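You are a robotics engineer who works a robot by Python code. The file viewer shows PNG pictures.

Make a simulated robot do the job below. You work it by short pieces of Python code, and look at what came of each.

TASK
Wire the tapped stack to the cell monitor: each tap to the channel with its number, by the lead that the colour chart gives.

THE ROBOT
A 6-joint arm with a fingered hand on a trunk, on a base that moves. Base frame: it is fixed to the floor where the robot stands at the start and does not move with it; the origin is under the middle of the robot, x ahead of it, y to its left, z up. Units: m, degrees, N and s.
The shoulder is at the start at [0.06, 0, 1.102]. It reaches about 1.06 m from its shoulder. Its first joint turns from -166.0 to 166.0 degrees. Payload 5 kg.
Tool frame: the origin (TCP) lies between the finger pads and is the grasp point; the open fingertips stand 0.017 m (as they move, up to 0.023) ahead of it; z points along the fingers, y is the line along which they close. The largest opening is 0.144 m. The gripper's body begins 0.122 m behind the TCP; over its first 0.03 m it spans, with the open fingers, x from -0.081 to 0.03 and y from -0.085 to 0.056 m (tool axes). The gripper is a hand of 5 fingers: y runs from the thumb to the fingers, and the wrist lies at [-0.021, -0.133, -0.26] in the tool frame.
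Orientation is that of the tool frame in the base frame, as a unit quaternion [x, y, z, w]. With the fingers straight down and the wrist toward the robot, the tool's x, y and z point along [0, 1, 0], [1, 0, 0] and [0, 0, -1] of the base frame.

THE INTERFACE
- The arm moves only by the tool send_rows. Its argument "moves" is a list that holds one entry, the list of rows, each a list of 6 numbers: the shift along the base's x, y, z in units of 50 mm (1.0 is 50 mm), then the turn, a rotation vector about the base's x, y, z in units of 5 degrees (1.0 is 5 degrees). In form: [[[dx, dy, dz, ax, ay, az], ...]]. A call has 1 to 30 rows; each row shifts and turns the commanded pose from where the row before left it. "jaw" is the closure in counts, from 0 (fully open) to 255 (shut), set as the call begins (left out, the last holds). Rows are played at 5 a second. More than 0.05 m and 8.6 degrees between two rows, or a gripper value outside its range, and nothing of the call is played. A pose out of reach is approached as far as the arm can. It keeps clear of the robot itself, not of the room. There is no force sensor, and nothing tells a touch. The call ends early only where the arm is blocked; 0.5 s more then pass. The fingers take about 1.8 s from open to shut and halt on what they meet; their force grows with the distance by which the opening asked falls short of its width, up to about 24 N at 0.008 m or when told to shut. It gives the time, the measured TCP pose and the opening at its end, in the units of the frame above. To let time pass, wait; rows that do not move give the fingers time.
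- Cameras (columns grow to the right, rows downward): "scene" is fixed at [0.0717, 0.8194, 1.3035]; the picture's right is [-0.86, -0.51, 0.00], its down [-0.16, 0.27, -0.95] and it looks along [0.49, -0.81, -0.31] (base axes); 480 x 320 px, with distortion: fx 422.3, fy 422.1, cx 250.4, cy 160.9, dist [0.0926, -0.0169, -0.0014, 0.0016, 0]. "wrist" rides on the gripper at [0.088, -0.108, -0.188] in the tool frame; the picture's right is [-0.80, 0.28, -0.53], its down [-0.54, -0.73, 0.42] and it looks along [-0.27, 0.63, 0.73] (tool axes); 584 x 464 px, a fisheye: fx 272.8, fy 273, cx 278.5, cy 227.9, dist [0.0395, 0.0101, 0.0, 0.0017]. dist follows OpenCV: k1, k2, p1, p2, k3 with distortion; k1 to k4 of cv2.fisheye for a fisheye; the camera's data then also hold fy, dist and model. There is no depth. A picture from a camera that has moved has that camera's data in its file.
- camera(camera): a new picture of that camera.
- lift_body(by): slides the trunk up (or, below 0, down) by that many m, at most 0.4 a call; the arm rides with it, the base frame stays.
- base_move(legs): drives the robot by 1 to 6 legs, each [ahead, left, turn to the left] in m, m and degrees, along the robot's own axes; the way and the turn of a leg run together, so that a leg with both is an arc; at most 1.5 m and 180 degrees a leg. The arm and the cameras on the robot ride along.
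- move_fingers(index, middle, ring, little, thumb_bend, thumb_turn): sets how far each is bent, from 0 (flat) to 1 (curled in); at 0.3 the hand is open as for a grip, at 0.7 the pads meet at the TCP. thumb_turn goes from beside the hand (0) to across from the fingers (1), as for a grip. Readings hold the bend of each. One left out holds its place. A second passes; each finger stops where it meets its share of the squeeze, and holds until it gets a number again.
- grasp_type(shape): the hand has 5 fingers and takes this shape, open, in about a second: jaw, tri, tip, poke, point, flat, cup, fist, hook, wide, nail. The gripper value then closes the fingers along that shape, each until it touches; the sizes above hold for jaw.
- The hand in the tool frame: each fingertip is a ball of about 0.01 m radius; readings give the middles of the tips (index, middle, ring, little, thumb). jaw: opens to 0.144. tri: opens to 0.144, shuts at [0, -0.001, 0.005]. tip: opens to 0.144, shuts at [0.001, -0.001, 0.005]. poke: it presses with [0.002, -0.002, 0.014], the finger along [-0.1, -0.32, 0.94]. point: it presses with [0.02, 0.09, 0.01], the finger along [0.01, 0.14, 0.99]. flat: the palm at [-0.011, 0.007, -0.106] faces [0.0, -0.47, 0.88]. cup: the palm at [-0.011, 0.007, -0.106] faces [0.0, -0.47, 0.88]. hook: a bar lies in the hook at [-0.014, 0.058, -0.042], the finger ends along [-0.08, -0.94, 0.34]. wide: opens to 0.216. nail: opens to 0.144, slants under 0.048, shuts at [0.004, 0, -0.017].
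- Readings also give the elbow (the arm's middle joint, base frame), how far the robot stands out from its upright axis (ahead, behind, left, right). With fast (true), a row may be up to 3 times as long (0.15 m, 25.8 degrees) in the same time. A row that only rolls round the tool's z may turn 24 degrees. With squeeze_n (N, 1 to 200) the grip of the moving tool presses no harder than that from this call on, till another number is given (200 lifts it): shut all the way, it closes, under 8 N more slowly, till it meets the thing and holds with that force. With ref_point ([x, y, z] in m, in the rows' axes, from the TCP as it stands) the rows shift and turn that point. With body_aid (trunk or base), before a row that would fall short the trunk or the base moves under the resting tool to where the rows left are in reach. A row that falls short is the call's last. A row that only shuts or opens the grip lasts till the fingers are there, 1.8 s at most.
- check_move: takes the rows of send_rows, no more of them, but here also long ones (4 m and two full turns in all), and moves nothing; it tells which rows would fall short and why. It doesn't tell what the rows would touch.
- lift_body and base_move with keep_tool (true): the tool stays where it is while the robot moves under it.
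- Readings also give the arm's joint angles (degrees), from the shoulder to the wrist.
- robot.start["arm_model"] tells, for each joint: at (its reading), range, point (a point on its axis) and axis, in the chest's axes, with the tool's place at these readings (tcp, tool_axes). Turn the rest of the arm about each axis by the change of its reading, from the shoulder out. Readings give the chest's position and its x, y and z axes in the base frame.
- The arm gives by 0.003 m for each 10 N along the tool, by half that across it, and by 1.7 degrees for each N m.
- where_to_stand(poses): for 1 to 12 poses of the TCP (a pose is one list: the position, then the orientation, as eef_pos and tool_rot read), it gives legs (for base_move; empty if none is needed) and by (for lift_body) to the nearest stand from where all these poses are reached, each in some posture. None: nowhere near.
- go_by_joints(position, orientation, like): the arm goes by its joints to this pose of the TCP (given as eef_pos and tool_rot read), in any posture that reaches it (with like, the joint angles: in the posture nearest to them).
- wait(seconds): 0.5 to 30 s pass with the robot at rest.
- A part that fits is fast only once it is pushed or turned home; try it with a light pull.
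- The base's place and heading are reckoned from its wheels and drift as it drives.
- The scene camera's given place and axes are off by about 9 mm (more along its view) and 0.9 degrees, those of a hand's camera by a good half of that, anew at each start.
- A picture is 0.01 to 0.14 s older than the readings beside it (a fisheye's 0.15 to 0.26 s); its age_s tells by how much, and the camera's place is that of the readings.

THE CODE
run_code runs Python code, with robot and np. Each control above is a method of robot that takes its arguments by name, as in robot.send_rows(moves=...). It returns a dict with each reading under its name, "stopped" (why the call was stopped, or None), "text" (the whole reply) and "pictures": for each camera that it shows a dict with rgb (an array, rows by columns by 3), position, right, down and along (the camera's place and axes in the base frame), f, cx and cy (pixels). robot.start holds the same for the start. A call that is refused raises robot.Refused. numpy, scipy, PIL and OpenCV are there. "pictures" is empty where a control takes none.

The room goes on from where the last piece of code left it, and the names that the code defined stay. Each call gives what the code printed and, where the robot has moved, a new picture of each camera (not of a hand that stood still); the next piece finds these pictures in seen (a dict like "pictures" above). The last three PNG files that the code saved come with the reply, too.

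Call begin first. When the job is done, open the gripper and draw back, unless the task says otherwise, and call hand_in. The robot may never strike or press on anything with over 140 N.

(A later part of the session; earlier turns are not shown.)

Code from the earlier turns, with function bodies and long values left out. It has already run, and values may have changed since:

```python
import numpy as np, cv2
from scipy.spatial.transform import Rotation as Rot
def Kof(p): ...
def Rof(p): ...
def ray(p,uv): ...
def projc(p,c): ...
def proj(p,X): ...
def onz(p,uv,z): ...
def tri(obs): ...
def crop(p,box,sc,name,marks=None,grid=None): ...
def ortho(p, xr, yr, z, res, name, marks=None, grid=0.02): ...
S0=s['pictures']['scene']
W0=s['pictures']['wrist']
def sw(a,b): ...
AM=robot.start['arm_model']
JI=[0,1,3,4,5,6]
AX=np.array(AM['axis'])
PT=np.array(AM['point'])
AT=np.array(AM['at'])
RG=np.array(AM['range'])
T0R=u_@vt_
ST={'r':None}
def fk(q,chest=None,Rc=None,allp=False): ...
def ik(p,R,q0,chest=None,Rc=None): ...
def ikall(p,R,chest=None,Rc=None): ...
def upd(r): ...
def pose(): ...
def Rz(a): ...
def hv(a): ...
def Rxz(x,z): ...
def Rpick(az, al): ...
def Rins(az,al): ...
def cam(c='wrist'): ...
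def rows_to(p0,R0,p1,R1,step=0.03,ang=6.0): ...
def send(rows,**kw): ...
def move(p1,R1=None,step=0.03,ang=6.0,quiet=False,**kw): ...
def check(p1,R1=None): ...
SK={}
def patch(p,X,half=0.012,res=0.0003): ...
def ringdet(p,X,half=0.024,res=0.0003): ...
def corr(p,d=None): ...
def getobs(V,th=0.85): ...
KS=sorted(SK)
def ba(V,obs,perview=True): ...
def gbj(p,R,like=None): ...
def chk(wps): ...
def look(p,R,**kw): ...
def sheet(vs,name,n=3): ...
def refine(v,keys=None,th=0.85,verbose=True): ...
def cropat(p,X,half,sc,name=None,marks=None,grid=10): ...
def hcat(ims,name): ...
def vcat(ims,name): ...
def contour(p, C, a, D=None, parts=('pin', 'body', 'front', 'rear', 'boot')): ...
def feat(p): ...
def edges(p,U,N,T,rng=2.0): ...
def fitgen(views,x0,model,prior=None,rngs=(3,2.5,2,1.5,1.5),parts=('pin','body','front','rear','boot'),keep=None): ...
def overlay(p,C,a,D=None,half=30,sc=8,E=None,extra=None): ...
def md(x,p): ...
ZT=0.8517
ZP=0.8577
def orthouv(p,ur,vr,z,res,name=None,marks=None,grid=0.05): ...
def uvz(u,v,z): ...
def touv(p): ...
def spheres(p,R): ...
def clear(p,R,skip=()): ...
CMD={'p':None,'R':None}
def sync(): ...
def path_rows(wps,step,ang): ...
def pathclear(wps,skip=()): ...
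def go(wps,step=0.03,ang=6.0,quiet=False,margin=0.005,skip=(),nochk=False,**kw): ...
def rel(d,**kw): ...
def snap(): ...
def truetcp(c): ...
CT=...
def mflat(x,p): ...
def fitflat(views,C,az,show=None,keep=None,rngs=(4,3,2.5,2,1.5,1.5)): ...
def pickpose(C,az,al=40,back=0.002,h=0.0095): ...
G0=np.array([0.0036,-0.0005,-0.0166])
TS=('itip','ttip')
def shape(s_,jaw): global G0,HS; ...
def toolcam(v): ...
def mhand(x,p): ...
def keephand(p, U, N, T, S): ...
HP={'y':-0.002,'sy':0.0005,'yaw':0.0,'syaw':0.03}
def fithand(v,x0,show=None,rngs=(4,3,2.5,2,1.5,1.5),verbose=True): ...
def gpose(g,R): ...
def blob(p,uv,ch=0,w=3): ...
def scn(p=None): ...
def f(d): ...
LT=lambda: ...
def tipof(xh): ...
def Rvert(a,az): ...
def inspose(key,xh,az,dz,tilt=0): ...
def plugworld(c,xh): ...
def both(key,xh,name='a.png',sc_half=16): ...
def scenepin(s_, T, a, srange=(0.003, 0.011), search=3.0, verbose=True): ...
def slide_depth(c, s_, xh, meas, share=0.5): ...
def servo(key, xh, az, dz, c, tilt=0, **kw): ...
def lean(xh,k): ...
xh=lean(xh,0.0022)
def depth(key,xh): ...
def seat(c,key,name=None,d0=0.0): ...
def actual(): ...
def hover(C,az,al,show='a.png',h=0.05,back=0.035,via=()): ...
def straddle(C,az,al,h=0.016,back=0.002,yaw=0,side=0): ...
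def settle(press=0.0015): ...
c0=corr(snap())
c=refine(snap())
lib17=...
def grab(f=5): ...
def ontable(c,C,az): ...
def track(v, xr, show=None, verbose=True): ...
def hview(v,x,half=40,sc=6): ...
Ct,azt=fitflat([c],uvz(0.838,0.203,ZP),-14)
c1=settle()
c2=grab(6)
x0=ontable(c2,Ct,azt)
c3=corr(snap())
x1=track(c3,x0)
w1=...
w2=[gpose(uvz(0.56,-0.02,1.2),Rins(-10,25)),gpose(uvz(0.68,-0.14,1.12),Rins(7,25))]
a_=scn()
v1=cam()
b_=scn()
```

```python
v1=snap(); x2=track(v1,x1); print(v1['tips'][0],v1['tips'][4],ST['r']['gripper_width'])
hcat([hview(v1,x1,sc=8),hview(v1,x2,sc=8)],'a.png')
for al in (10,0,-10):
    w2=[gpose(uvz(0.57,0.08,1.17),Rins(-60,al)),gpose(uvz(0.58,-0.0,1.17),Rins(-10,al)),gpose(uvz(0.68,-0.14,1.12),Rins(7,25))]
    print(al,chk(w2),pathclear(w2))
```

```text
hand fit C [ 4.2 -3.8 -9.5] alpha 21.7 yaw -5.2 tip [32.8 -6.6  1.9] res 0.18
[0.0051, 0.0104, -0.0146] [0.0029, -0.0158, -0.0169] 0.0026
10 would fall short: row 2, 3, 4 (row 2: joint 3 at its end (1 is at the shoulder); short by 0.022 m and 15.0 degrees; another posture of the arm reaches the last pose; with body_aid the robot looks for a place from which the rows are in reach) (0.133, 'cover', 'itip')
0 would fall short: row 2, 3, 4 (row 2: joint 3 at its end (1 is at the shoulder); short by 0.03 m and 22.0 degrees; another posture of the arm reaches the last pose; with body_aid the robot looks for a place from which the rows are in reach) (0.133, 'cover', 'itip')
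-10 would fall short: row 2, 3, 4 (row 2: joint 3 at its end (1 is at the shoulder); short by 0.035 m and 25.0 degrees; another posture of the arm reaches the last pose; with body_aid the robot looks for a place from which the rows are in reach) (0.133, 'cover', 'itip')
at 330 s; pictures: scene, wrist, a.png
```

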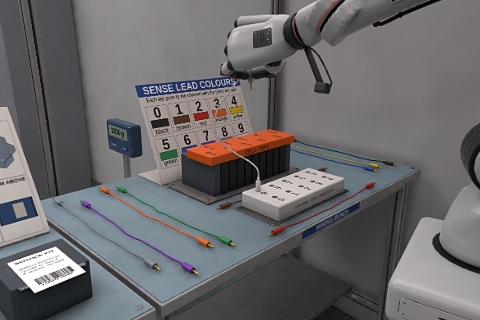

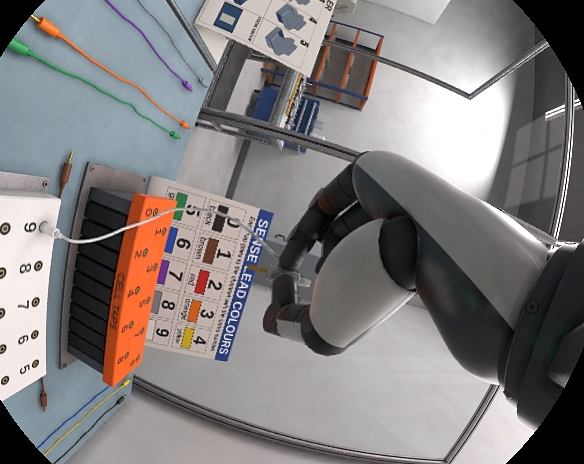

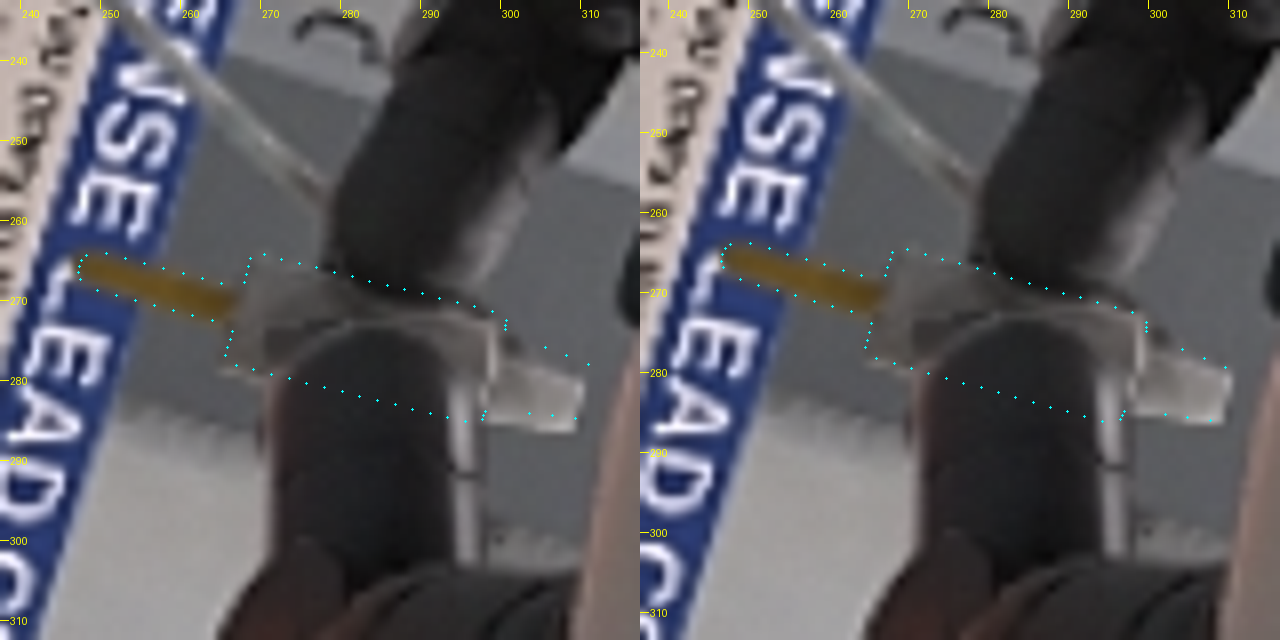

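```python
send([[0]*6],jaw=255,squeeze_n=5)
lib18=r'''
_n=lambda v:v/np.linalg.norm(v)
A5,A6,A7=[_n(AX[i]) for i in(4,5,6)]; A1,A2=_n(AX[0]),_n(AX[1])
WT=T0R.T@(PT[5]-np.array(AM['tcp']))
def rotm(a,t):
    K=np.array([[0,-a[2],a[1]],[a[2],0,-a[0]],[-a[1],a[0],0]]); return np.eye(3)+np.sin(t)*K+(1-np.cos(t))*K@K
def ang(a,p,q):
    p=p-a*(a@p);q=q-a*(a@q); return np.arctan2(a@np.cross(p,q),p@q)
_sh=PT[1];_L1=np.linalg.norm(PT[3]-PT[1]-A2*(A2@(PT[3]-PT[1])));_L2=np.linalg.norm(PT[5]-PT[3]-A2*(A2@(PT[5]-PT[3])))
_b0=ang(A2,PT[3]-PT[1],PT[5]-PT[3])
wrap=lambda x:(x+180)%360-180
def aik(p,R,br=-1,chest=None):
    ch=np.array(ST['r']['chest position']) if chest is None else chest; Rc=np.array(ST['r']['chest axes']).T
    w=Rc.T@(p+R@WT-ch); Rt=Rc.T@R
    t1=ang(A1,PT[5]-_sh,w-_sh); R1=rotm(A1,t1); w1=R1.T@(w-_sh); L=np.linalg.norm(w1)
    cb=(L*L-_L1**2-_L2**2)/(2*_L1*_L2)
    if abs(cb)>1: return None
    t4=np.sign(_b0)*np.arccos(cb)-_b0; R4=rotm(A2,t4)
    t2=ang(A2,PT[3]-_sh+R4@(PT[5]-PT[3]),w1); Ra=R1@rotm(A2,t2)@R4
    M=Ra.T@Rt@T0R.T; q=M@A7; k=A5@A6
    al=(k*(A6@A7)-A5@q)/(k*k-1); be=(k*(A5@q)-A6@A7)/(k*k-1); cr=np.cross(A5,A6); g2=(1-al*al-be*be-2*al*be*k)/(cr@cr)
    if g2<0: return None
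    for sg in(1,-1):
        z=al*A5+be*A6+sg*np.sqrt(g2)*cr; t6=ang(A6,A7,z); j6=wrap(AT[5]+np.degrees(t6))
        if j6*br>0: break
    t5=ang(A5,z,q); M7=(rotm(A5,t5)@rotm(A6,t6)).T@M; t7=ang(A7,A6,M7@A6)
    return wrap(AT[JI]+np.degrees([t1,t2,t4,t5,t6,t7]))
LO=RG[JI,0]+np.array([2,2,12,2,6,2]);HI=RG[JI,1]-np.array([2,2,2,1,6,2])
def simpath(wps,br=None,start=None,step=0.03,angs=6):
    p0,R0=start or (CMD['p'],CMD['R']); q0=np.array(ST['r']['joint angles'])[JI]
    if br is None: br=np.sign(q0[4])
    qp=aik(p0,R0,br); cost=0; m=99
    if qp is None: return None
    for p1,R1 in wps:
        rv=Rot.from_matrix(R1@R0.T).as_rotvec(); th=np.linalg.norm(rv); n=int(max(1,np.ceil(np.linalg.norm(p1-p0)/step),np.ceil(np.degrees(th)/angs)))
        for i in range(1,n+1):
            q=aik(p0+(p1-p0)*i/n,rotm(rv/max(th,1e-9),th*i/n)@R0,br)
            if q is None or np.abs(q-qp).max()>32: return None
            m=min(m,(q-LO).min(),(HI-q).min())
            if m<-1: return None
            cost+=np.abs(q-qp).max(); qp=q
        p0,R0=p1,R1
    return cost,m,qp
def plan(wps,free,sp=0.04,sr=20,n=400,okp=None,margin=0.02,seed=0,skip=()):
    # jitter the waypoints listed in free until the path keeps within joint limits and clear of things
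    rs=np.random.RandomState(seed); good=[]
    for it in range(n):
        s_=min(1.5,it/60.); w=list(wps); dev=0
        for i in free:
            g=wps[i][0]+wps[i][1]@G0; d=rs.randn(3)*sp*s_; rv=rs.randn(3)*sr*s_
            R=Rot.from_rotvec(rv,degrees=True).as_matrix()@wps[i][1]; w[i]=(g+d-R@G0,R); dev+=np.linalg.norm(d)*600+np.linalg.norm(rv)*0.7
            if okp and not okp(g+d): w=None; break
        if w is None: continue
        r=simpath(w)
        if r: good.append((r[0]+dev-2*min(r[1],10),it,w))
        if len(good)>=12 or (it==0 and r and r[1]>3 and pathclear(w,skip)[0]>margin and chk(w).startswith('every')): break
    for c_,it,w in sorted(good,key=lambda t:t[0]):
        if pathclear(w,skip)[0]>margin and chk(w).startswith('every'):
            print('plan cost %.0f'%c_,[np.round(touv(p+R@G0),2).tolist() for p,R in w]); return w
    raise RuntimeError('no plan (%d kinematically fine)'%len(good))
def gpose(g,R): return (np.array(g)-R@G0,R)
'''
open('lib18.py','w').write(lib18); exec(lib18)
print(aik(*pose()),ST['r']['joint angles'])
M9top=SK['M9']+[0,0,0.04]
w2=[gpose(uvz(0.62,0.08,1.14),Rins(-70,15)),gpose(uvz(0.62,-0.02,1.14),Rins(-25,20)),gpose(uvz(0.68,-0.14,1.10),Rins(7,22))]
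w2=plan(w2,[0,1],okp=lambda g:np.linalg.norm(g-M9top)<0.31 and g[2]>1.06 and touv(g)[0]<0.66)
print([aik(*w) for w in w2])
```

```text
[ -13.6824  -23.8055  135.3822   98.8862  -31.7052 -146.5772] [-13.5, -23.6, 0.0, 135.3, 98.5, -31.5, -146.3]
plan cost 234 [[0.62, 0.08, 1.14], [0.62, -0.02, 1.14], [0.68, -0.14, 1.1]]
[array([ -15.6143,   -1.6985,  130.3591,   86.1578,  -56.9619, -115.3923]), array([ 33.3892,  -8.7789, 135.2485, -61.9973, -53.9507, -10.3831]), array([  50.5277,   29.8152,   90.7966,  -75.1358, -104.9597,   15.6544])]
at 331 s; pictures: scene, wrist
```

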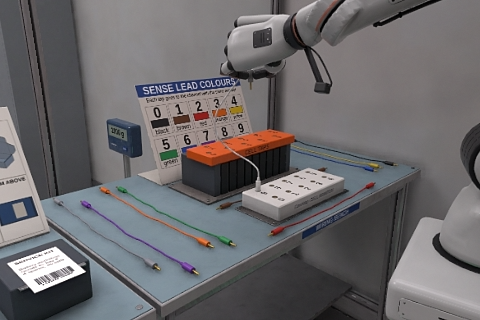

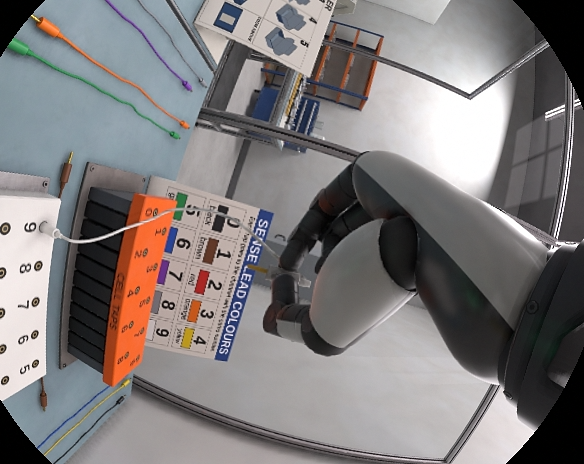

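```python
go(w2,step=0.015,ang=5); b_=scn()
c=refine(snap()); x2=track(c,x2)
servo('T9',x2,7,0.015,c,step=0.012)
c,s_=both('T9',x2)
x3=track(c,x2); T,a=plugworld(c,x3); scenepin(s_,T,a)
hcat([crop(b_,(190,60,370,220),5,None),crop(s_,(190,60,370,220),5,None)],'s.png')
```

```text
t 336.7 uvz [ 0.6988 -0.1309  1.0972] err [3.9 2.  0.1] deg 0.2 q [  50.2   29.8   90.8  -75.  -104.8   15.6] w 0.0023 clr (0.1133, 'cover', 'itip')
refine 14 rms 0.10 [-0.2 -1.  -0.7] [ 0.05  0.06 -0.07]
hand fit C [  3.4  -3.8 -10.1] alpha 25.2 yaw -5.2 tip [31.3 -6.6  3.1] res 0.28
t 340.2 uvz [ 0.7876 -0.2136  1.0214] err [ 3.   2.9 -0.6] deg 0.1 q [  51.1   55.3   58.2  -73.2 -108.4   30.3] w 0.0023 clr (0.0375, 'cover', 'ttip')
refine 3 rms 0.03 [-0.  -0.3 -0.4] [ 0.01 -0.01  0.04]
tip-socket uvz mm [ 1.82  0.09 14.28] tilt uv deg [-0.2 -0. ] w 0.0023
hand fit C [ 2.6 -3.8 -9.1] alpha 22.6 yaw -5.2 tip [31.1 -6.6  2.8] res 0.25
scene pin offset px: colour -0.90 (5.3) lum -1.90 (-4.6)
at 341 s; pictures: scene, wrist, a.png, s.png
```

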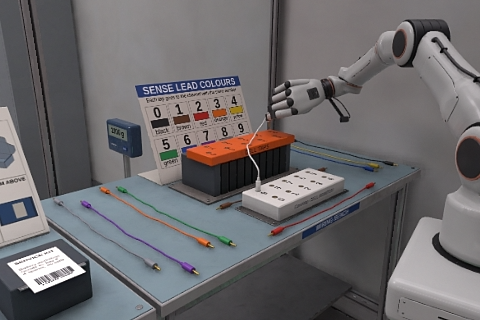

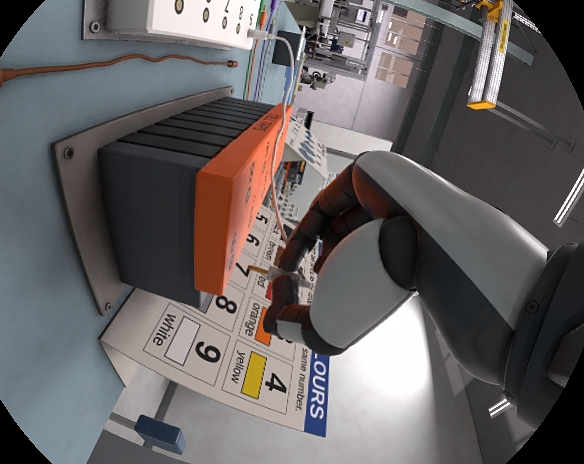

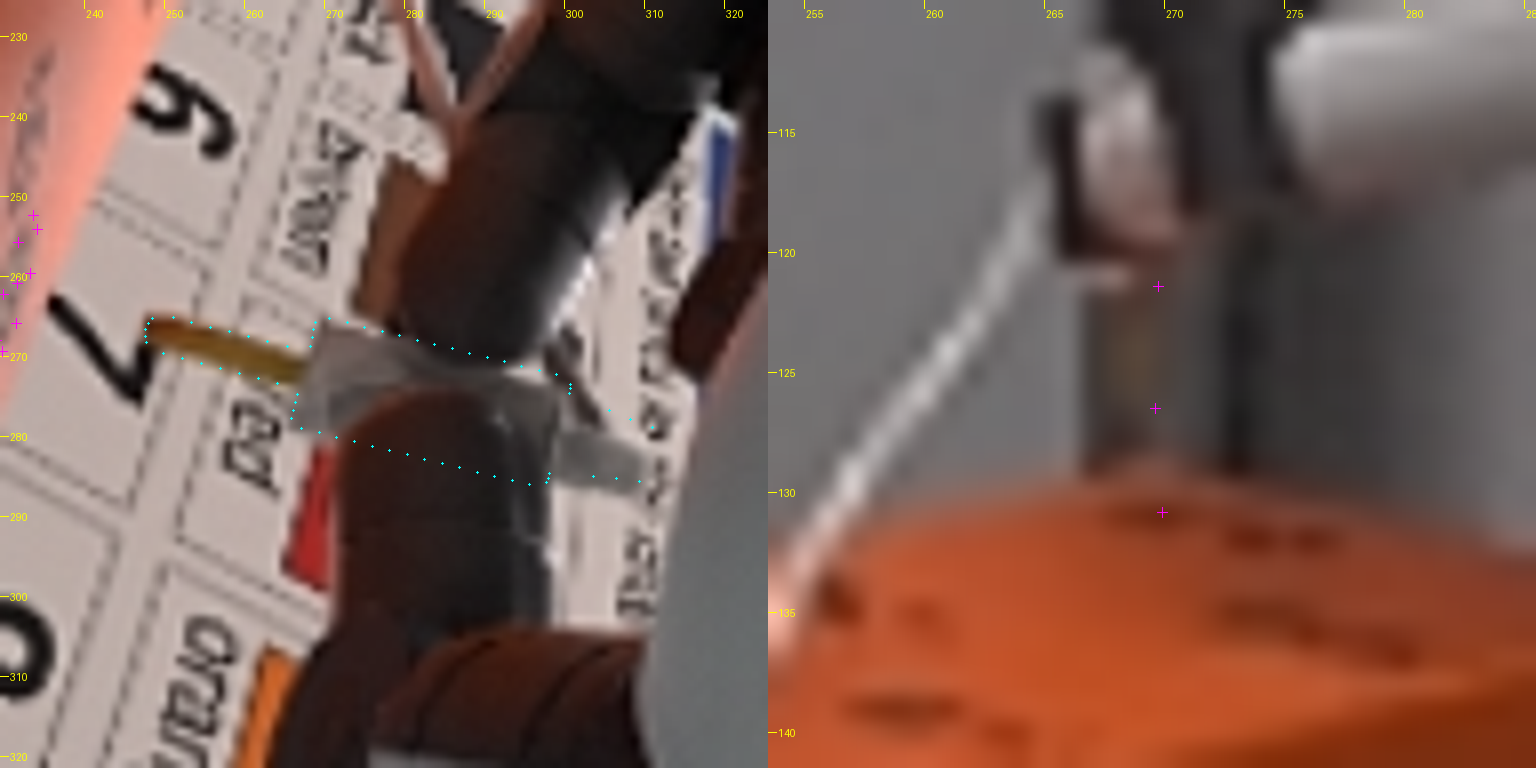

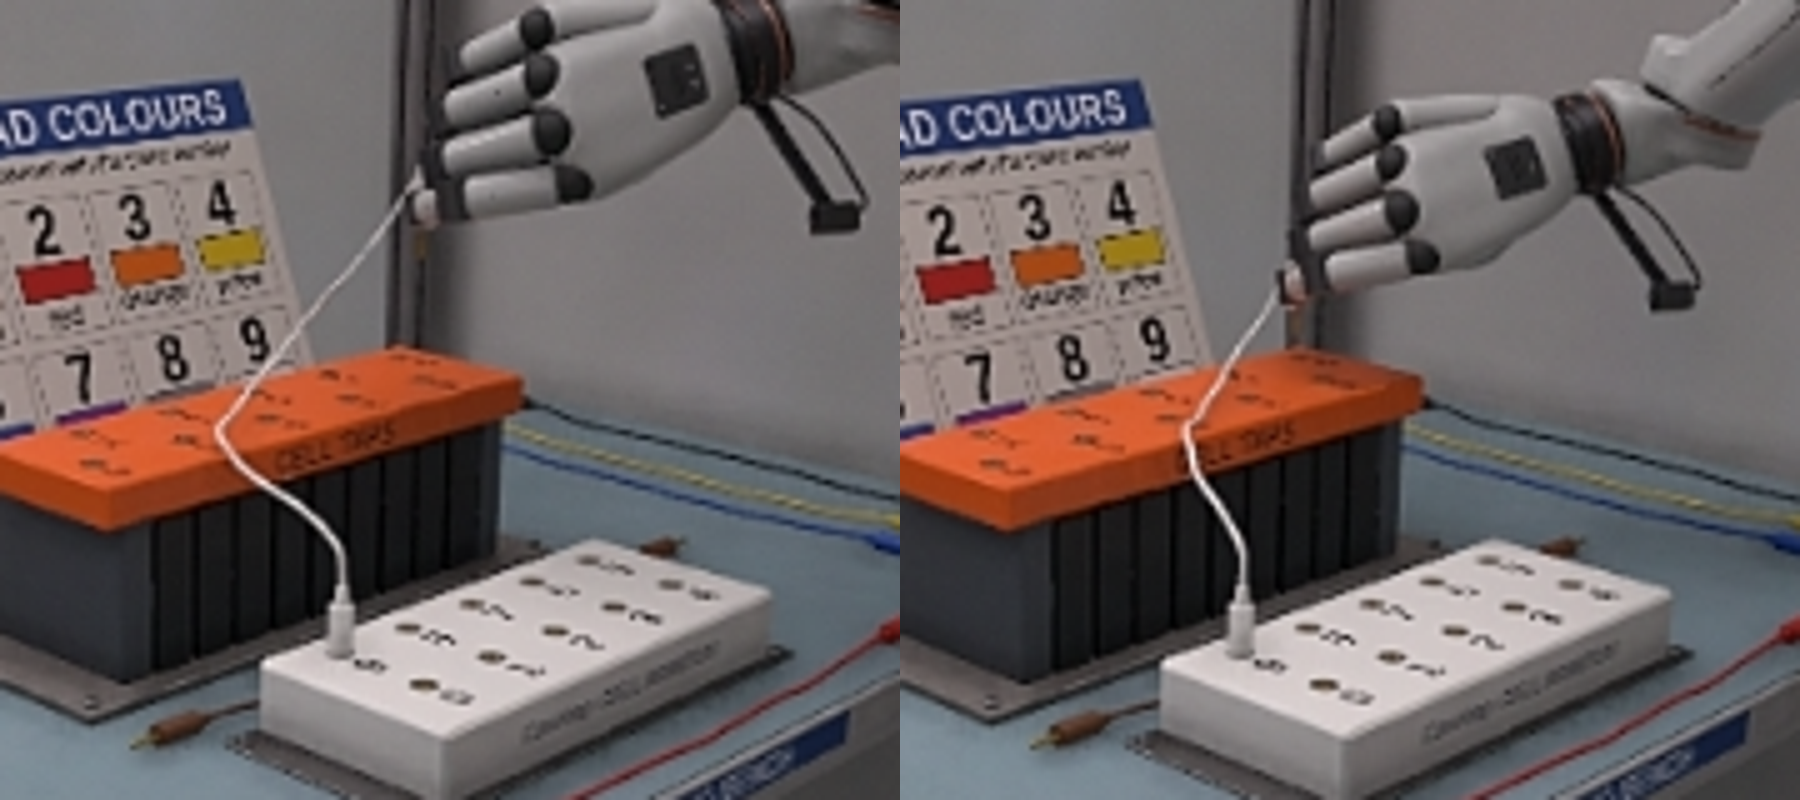

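```python
s0=scn(S0); ks=KS
P=np.array([SK[k] for k in ks]); U=np.array([blob(s0,u) for u in proj(s0,P)])
print({k:np.round(u-q,2).tolist() for k,u,q in zip(ks,U,proj(s0,P))})
crop(s0,(235,124,295,148),24,'b.png',marks=proj(s0,P),grid=5)
g=CMD['p']; rel(uvz(0.75,-0.15,0)-uvz(0.7762,-0.2207,0)+[0,0,-0.009],step=0.012,skip=TS)
c=refine(snap()); s_=scn(); x3=track(c,x3); T,a=plugworld(c,x3); scenepin(s_,T,a)
hcat([hview(c,x3,sc=8),cropat(s_,T,14,24,None,marks=proj(s_,np.array([T,T-a*0.017,T-a*0.045])),grid=5)],'a.png')
```

```text
{'M0': [0.29, 0.03], 'M1': [-0.07, -0.01], 'M2': [0.39, -0.05], 'M3': [-0.08, -0.05], 'M4': [0.12, 0.03], 'M5': [-0.03, -0.03], 'M6': [0.06, 0.03], 'M7': [-0.09, 0.0], 'M8': [-0.11, -0.02], 'M9': [-0.16, 0.02], 'T0': [0.04, 0.12], 'T1': [-0.77, -0.07], 'T2': [0.23, 0.07], 'T3': [0.14, -0.19], 'T4': [-0.37, 0.04], 'T5': [-0.78, -0.23], 'T6': [0.15, 0.11], 'T7': [-0.34, -0.07], 'T8': [0.31, 0.12], 'T9': [2.07, -1.88]}
t 342.8 uvz [ 0.7608 -0.1432  1.0118] err [ 2.4  2.8 -1.2] deg 0.2 q [  47.5   44.8   78.4  -74.7 -100.3   18.2] w 0.0023 clr (0.0269, 'cover', 'tip_j')
refine 4 rms 0.02 [ 0.  -1.2 -1. ] [-0.02 -0.06  0.06]
hand fit C [ 2.3 -3.9 -8.7] alpha 18.7 yaw -5.2 tip [31.5 -6.7  1.2] res 0.32
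scene pin offset px: colour -1.20 (1.4) lum -1.30 (-11.7)
at 343 s; pictures: scene, wrist, b.png, a.png
```

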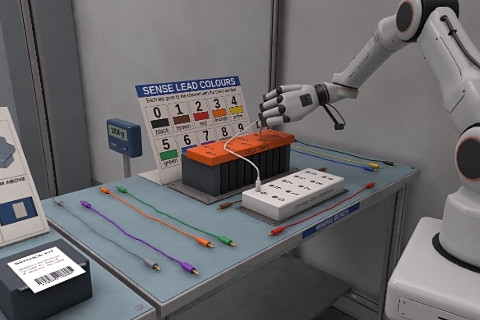

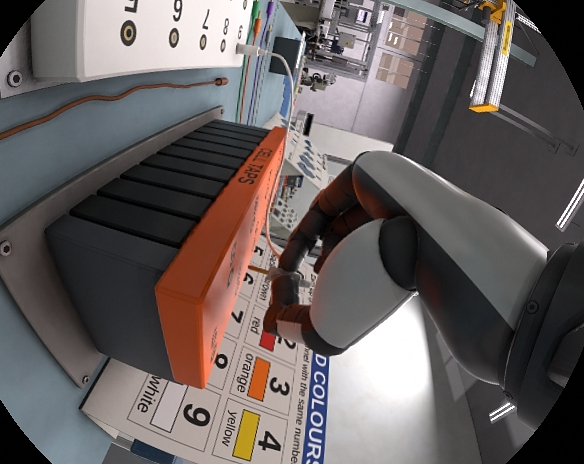

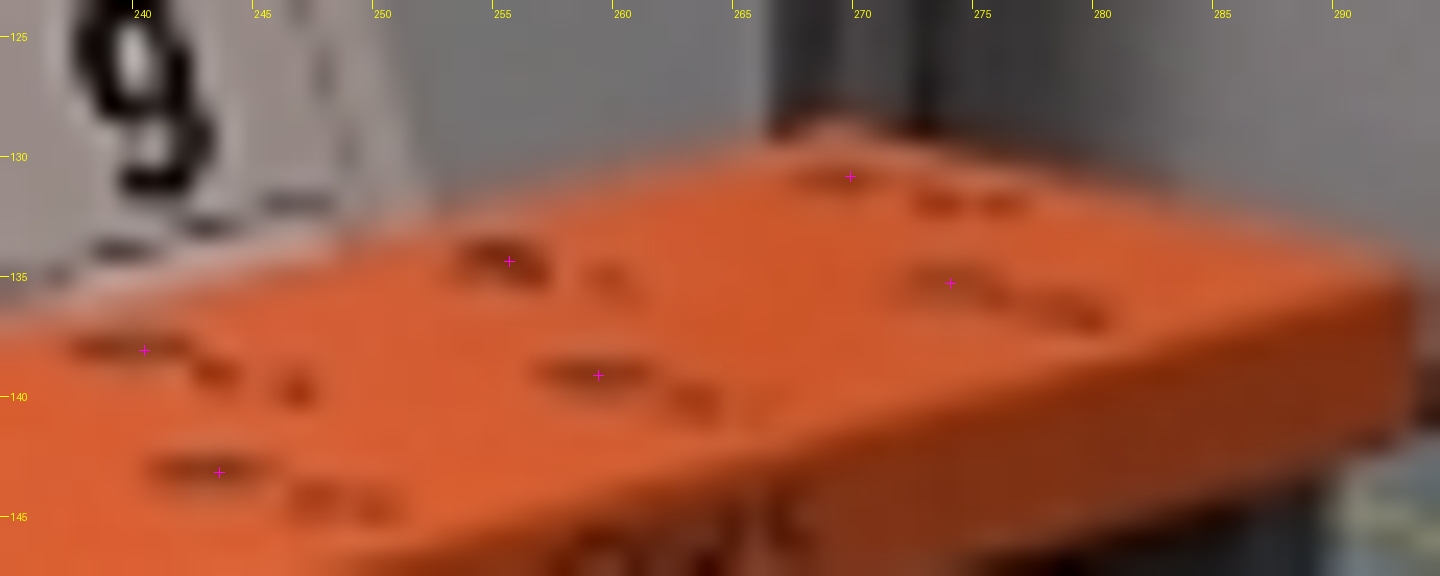

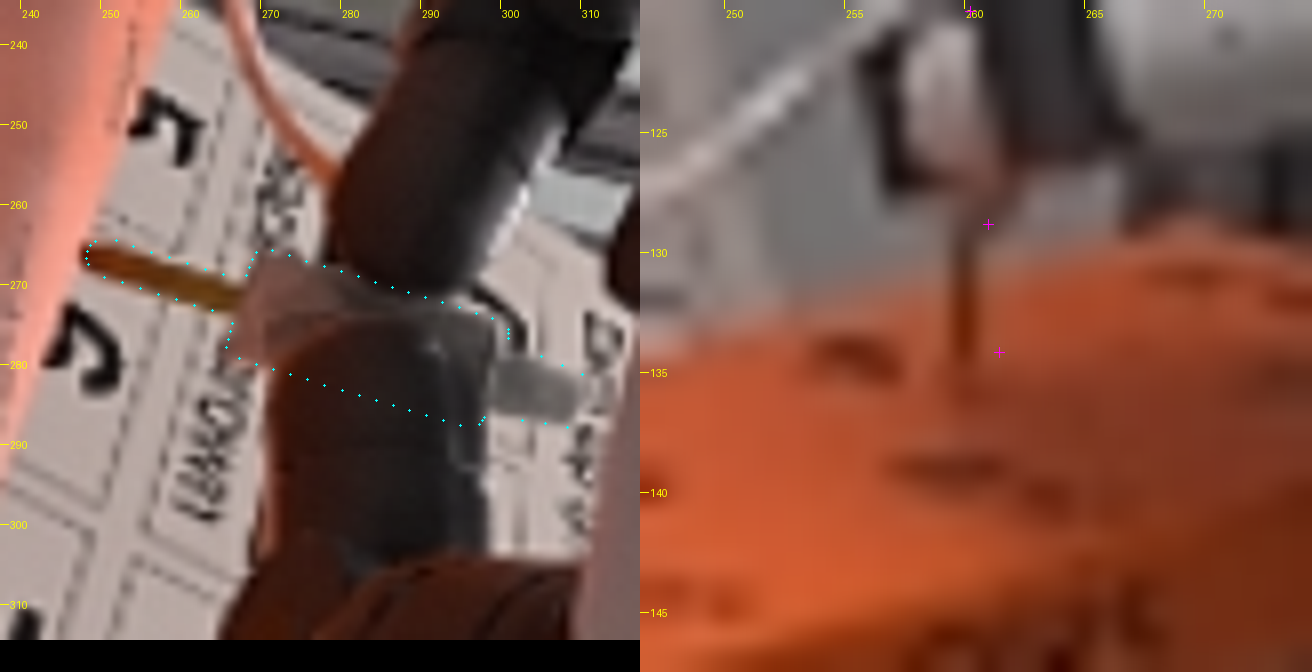

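```python
lib19=r'''
TC={'f':W0['f'],'fy':W0['fy'],'cx':W0['cx'],'cy':W0['cy'],'dist':W0['dist'],'model':'fisheye'}
TC=toolcam(TC)
def ony(uv,y):
    r=ray(TC,uv); return CT['p']+r*(y-CT['p'][1])/r[1]
def frompix(ut,uc,yt,yc):
    T=ony(ut,yt);C=ony(uc,yc);a=_n(T-C); x=np.r_[T-a*LT(),np.arctan2(a[2],a[0]),np.arcsin(a[1])]
    print('plug C',np.round(x[:3]*1000,1),'alpha %.1f yaw %.1f'%tuple(np.degrees(x[3:])),'tip',np.round(T*1000,1),'len %.1f'%(np.linalg.norm(T-C)*1000)); return x
def pix(x):
    return proj(TC,tipof(x)[0]),proj(TC,x[:3])
'''
open('lib19.py','w').write(lib19); exec(lib19)
print(pix(x3),pix(x1),pix(xh))
x4=frompix((247.6,266.3),(283,276.4),-0.0056,-0.0030)
servo('T9',x4,7,0.010,c,step=0.012,skip=TS)
c,s_=both('T9',x4)
servo('T9',x4,7,0.004,c,step=0.004,skip=TS)
c,s_=both('T9',x4,'b.png')
```

```text
(array([248.4615, 265.9735]), array([283.3865, 276.8438])) (array([247.3848, 265.7827]), array([283.0894, 274.8265])) (array([249.7194, 263.0422]), array([284.1554, 274.7217]))
plug C [ 2.6 -3.  -7.4] alpha 22.5 yaw -4.8 tip [31.1 -5.6  4.4] len 31.4
t 345.3 uvz [ 0.7835 -0.2167  1.0197] err [2.  2.2 1.3] deg 0.3 q [  51.8   55.8   59.5  -71.  -109.5   26.7] w 0.0023 clr (0.028, 'cover', 'tip_j')
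refine 3 rms 0.02 [-0.3 -0.5 -1. ] [ 0.13 -0.02  0.02]
tip-socket uvz mm [ 1.31 -1.67 11.16] tilt uv deg [ 0.1 -0.1] w 0.0023
t 346.5 uvz [ 0.7833 -0.2159  1.012 ] err [2.8 1.2 0.7] deg 0.4 q [  51.8   56.    60.3  -71.1 -109.1   25.5] w 0.0023 clr (0.0304, 'cover', 'idip')
refine 3 rms 0.04 [-0.4 -0.1 -0.4] [0.02 0.03 0.02]
tip-socket uvz mm [-0.29  0.12  3.55] tilt uv deg [ 0.1 -0. ] w 0.0023
at 347 s; pictures: scene, wrist, a.png, b.png
```

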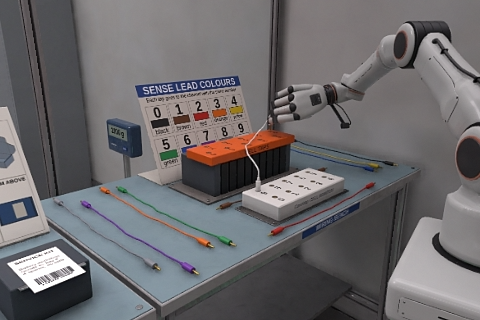

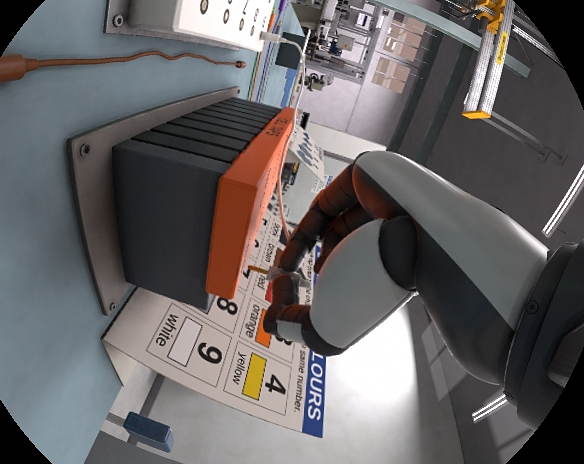

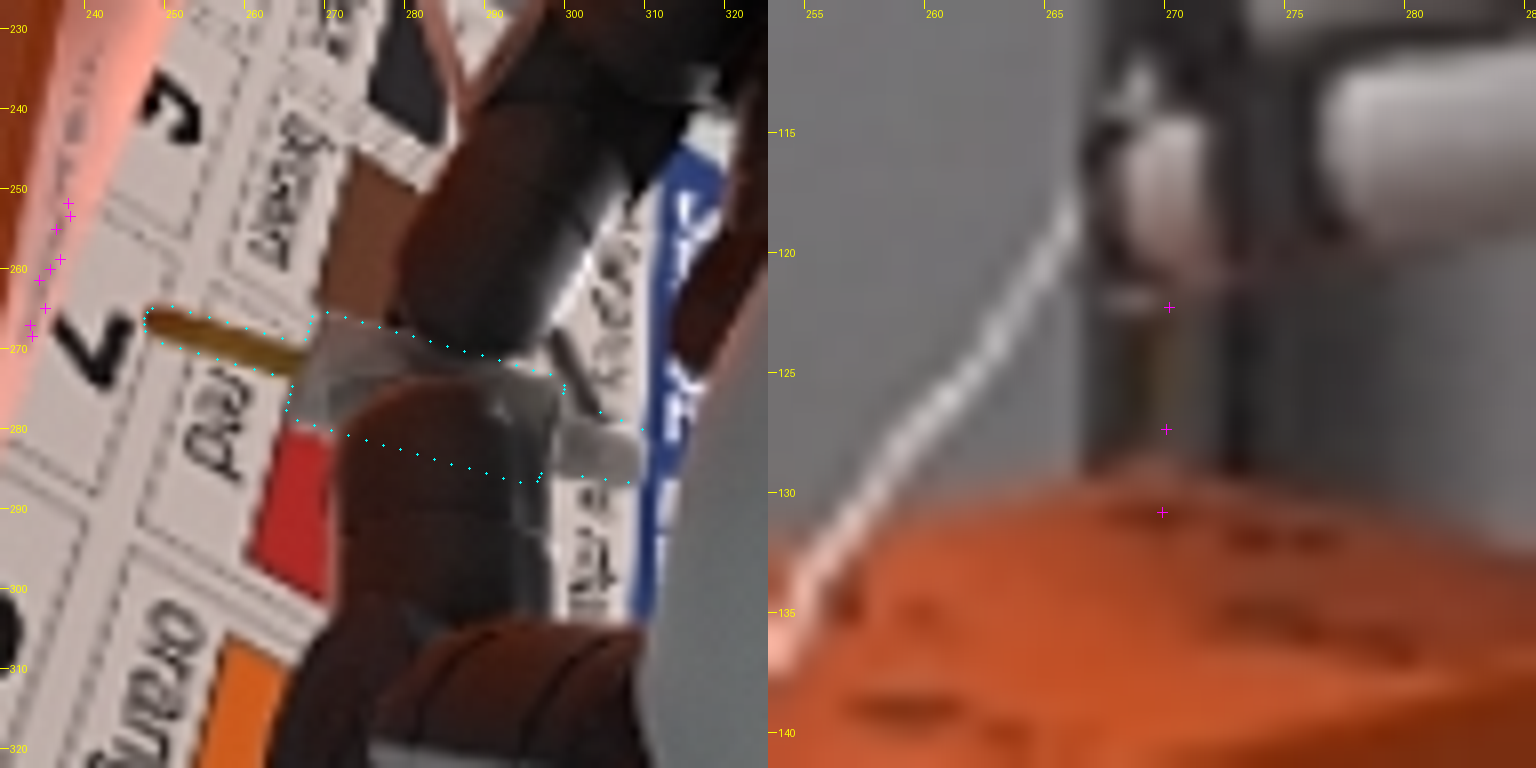

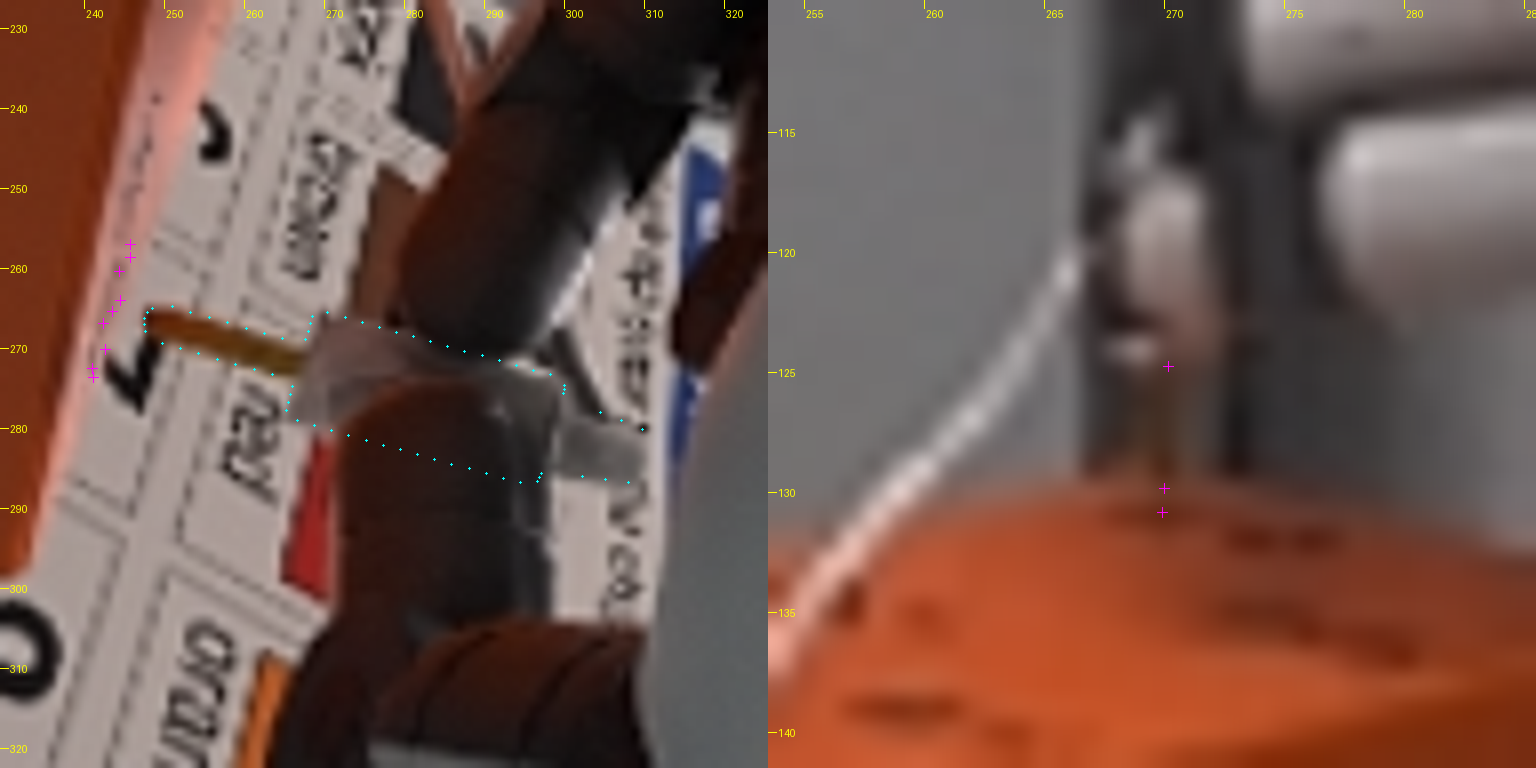

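```python
def pushes(key,x,steps,name='a.png',stoplag=0.0075):
    ims=[]; base=None
    for d in steps:
        rel([0,0,-d],step=0.0015,skip=TS,nochk=True,margin=-0.012,quiet=True)
        c,z,zc=depth(key,x); ims.append(hview(c,x,half=40,sc=5))
        if z-zc>stoplag: break
    hcat(ims,name); return z
pushes('T9',x4,[0.004,0.003,0.003])
```

```text
cmd [-2.  -2.4 -1.8] read [ 1.7  0.6 -0. ] cam [-0.3  0.6 -0.3] 0.0023
cmd [-2.  -2.4 -4.8] read [ 0.1 -0.  -3.4] cam [ 1.8  0.8 -3.4] 0.0023
cmd [-2.  -2.4 -7.8] read [ 1.1  1.  -5.2] cam [ 0.9  1.3 -5.8] 0.0025
at 351 s; pictures: scene, wrist, a.png
```

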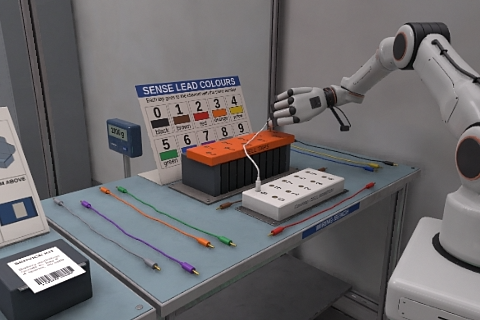

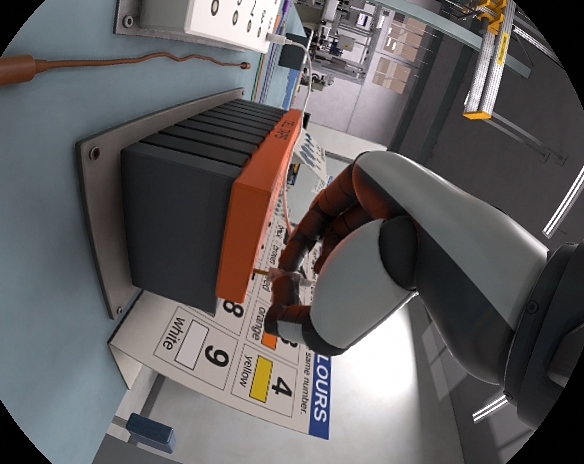

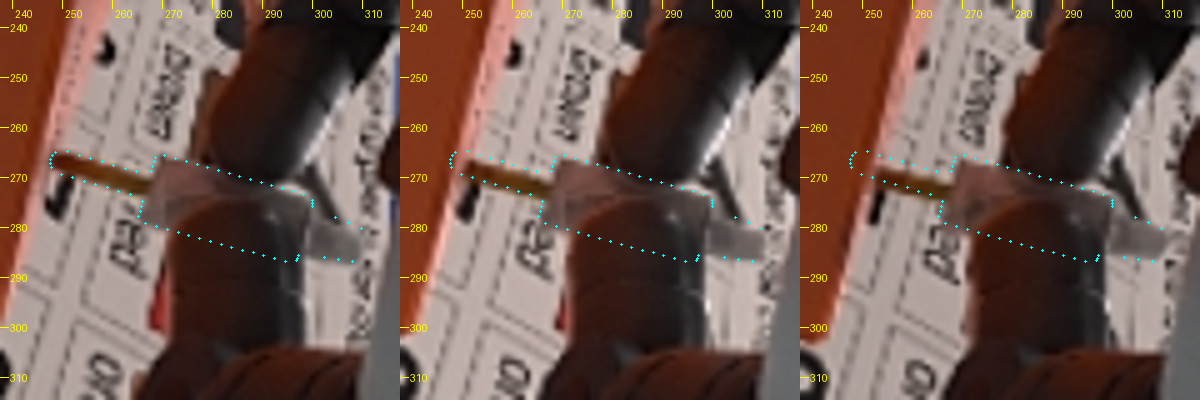

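```python
send([[0]*6],jaw=255,squeeze_n=20)
pushes('T9',x4,[0.004,0.004,0.003,0.003,0.002,0.002],stoplag=0.0065)
```

```text
cmd [ -2.   -2.4 -11.8] read [ 0.8  0.5 -8.9] cam [ 0.2  1.1 -9.7] 0.002
cmd [ -2.   -2.4 -15.8] read [  0.1   0.5 -11.9] cam [  0.8   0.2 -11.8] 0.002
cmd [ -2.   -2.4 -18.8] read [  1.2   1.4 -14.9] cam [  1.5   0.9 -15.3] 0.0015
cmd [ -2.   -2.4 -21.8] read [  1.2   1.  -15.6] cam [  1.3   0.8 -15.2] 0.0013
cmd [ -2.   -2.4 -23.8] read [  0.9  -0.4 -19.6] cam [  1.1  -0.4 -19.8] 0.0014
cmd [ -2.   -2.4 -25.8] read [  0.9  -0.7 -21. ] cam [  1.    0.5 -21.1] 0.0018
at 361 s; pictures: scene, wrist
```

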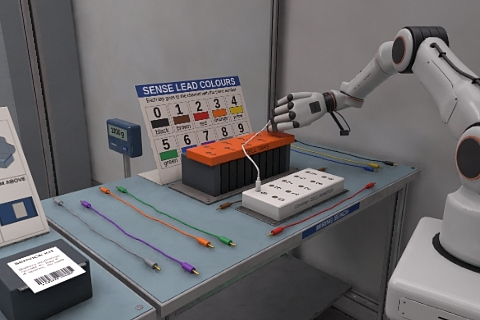

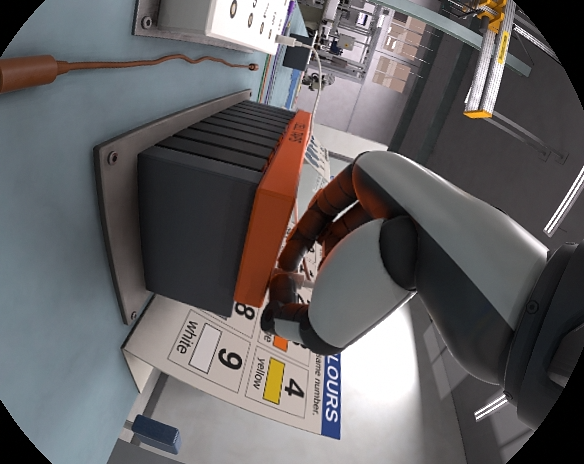

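```python
lib20=r'''
def release(key,x,az,jaw=216,back=0.028,show='a.png',al=32):
    c,z,zc=depth(key,x); c0=c
    rel([0,0,max(0.001,z-zc-0.001)],skip=TS,nochk=True,margin=-0.015,quiet=True)
    send([[0]*6]*2,jaw=jaw); c1=corr(snap())
    rel([0,0,0.005],skip=TS,nochk=True,margin=-0.015,quiet=True)
    rel(-hv(az)*back+[0,0,0.008],step=0.01,skip=TS,margin=-0.01,quiet=True)
    g=CMD['p']+CMD['R']@G0
    go([gpose(g-hv(az)*0.005+[0,0,0.03],Rins(az,al))],skip=TS,margin=0)
    c=refine(snap())
    hcat([hview(c0,x),hview(c1,x),seat(c,key)],show); return c
'''
open('lib20.py','w').write(lib20); exec(lib20)
c=release('T9',x4,7,show='r1.png'); crop(scn(),(180,90,360,230),7,'s.png')
```

```text
cmd [ -2.   -2.4 -25.8] read [  0.9  -0.7 -21. ] cam [  1.    0.5 -21. ] 0.0018
t 366.8 uvz [ 0.7506 -0.2254  1.0284] err [2.4 3.2 1.1] deg 0.3 q [  52.1   50.1   61.2  -81.7 -109.5   32.2] w 0.0235 clr (0.0284, 'cover', 'idip')
refine 9 rms 0.04 [ 0.1 -0.  -0.4] [-0.06  0.06 -0.09]
T9 gap mm -0.5 res 0.12
at 367 s; pictures: scene, wrist, r1.png, s.png
```

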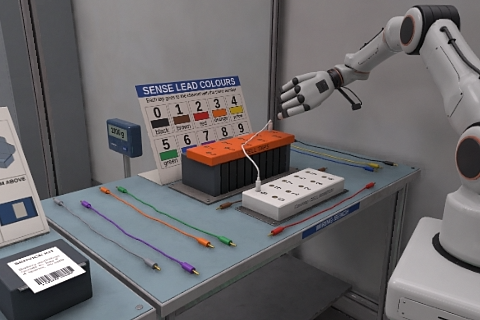

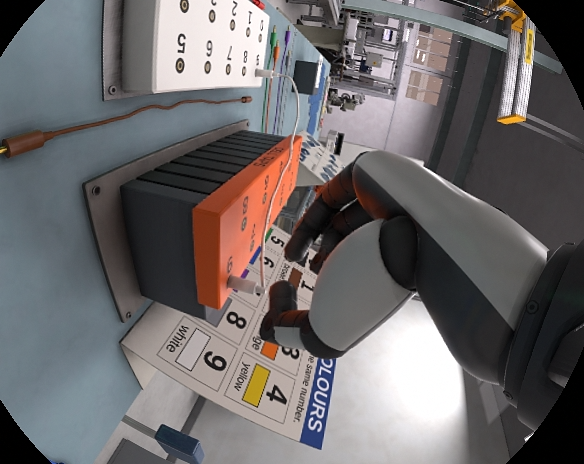

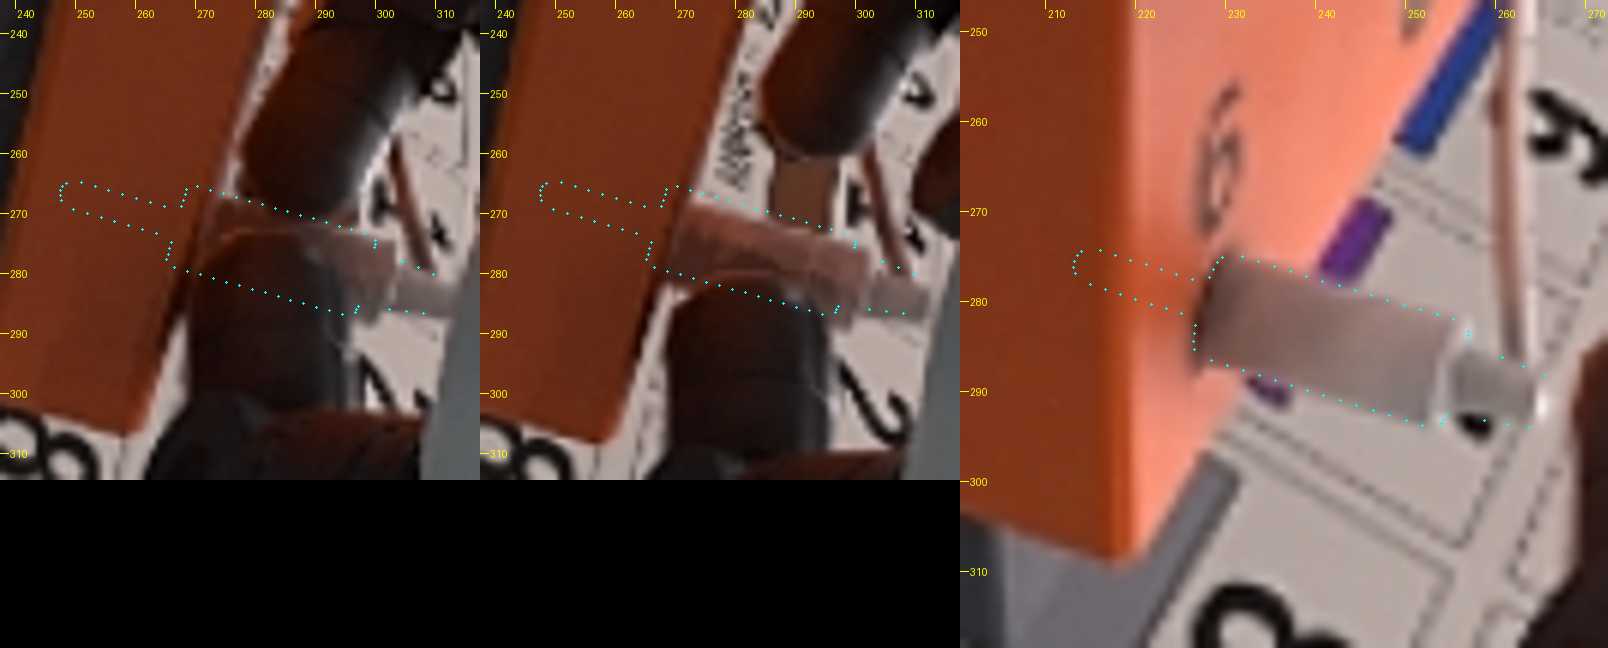

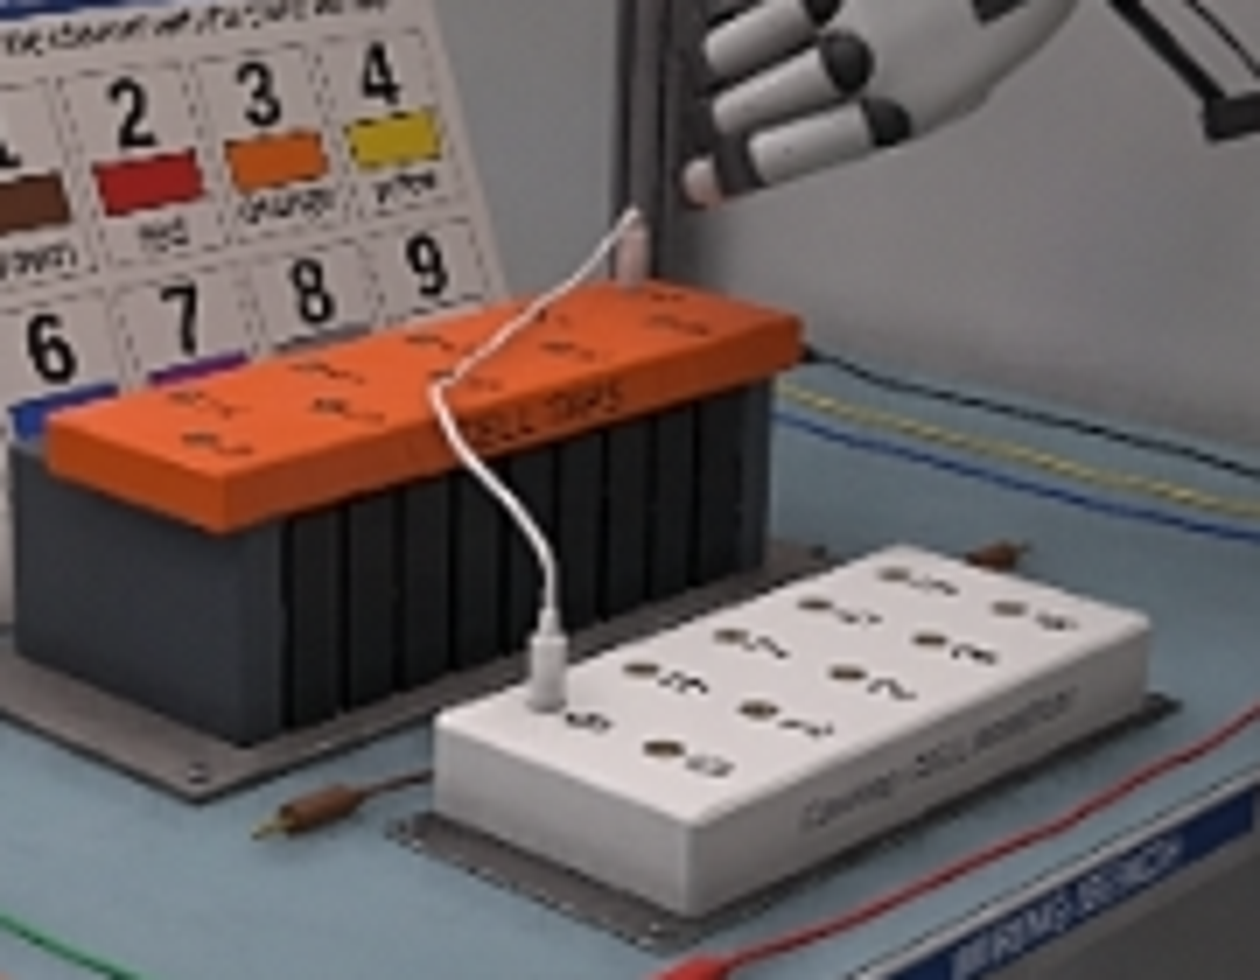

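```python
go([gpose(uvz(0.72,-0.22,1.12),Rins(7,40)),gpose(uvz(0.72,-0.22,1.10),Rins(-25,80))])
c=refine(snap()); TOP1=c
hcat([orthouv(c,(0.45,0.88),(-0.36,0.16),0.99,0.0006,None,grid=0.05),orthouv(c,(0.40,0.88),(-0.45,0.16),ZP,0.0007,None,grid=0.05)],'t1.png')
```

```text
t 370.4 uvz [ 0.7291 -0.2177  1.0858] err [3.3 2.5 1.5] deg 0.2 q [  43.2   52.6   34.3 -102.3 -117.4  111.1] w 0.0235 clr (0.0618, 'cover', 'itip')
refine 15 rms 0.06 [-0.3 -1.9  0.3] [-0.12  0.02 -0.03]
at 371 s; pictures: scene, wrist, t1.png
```

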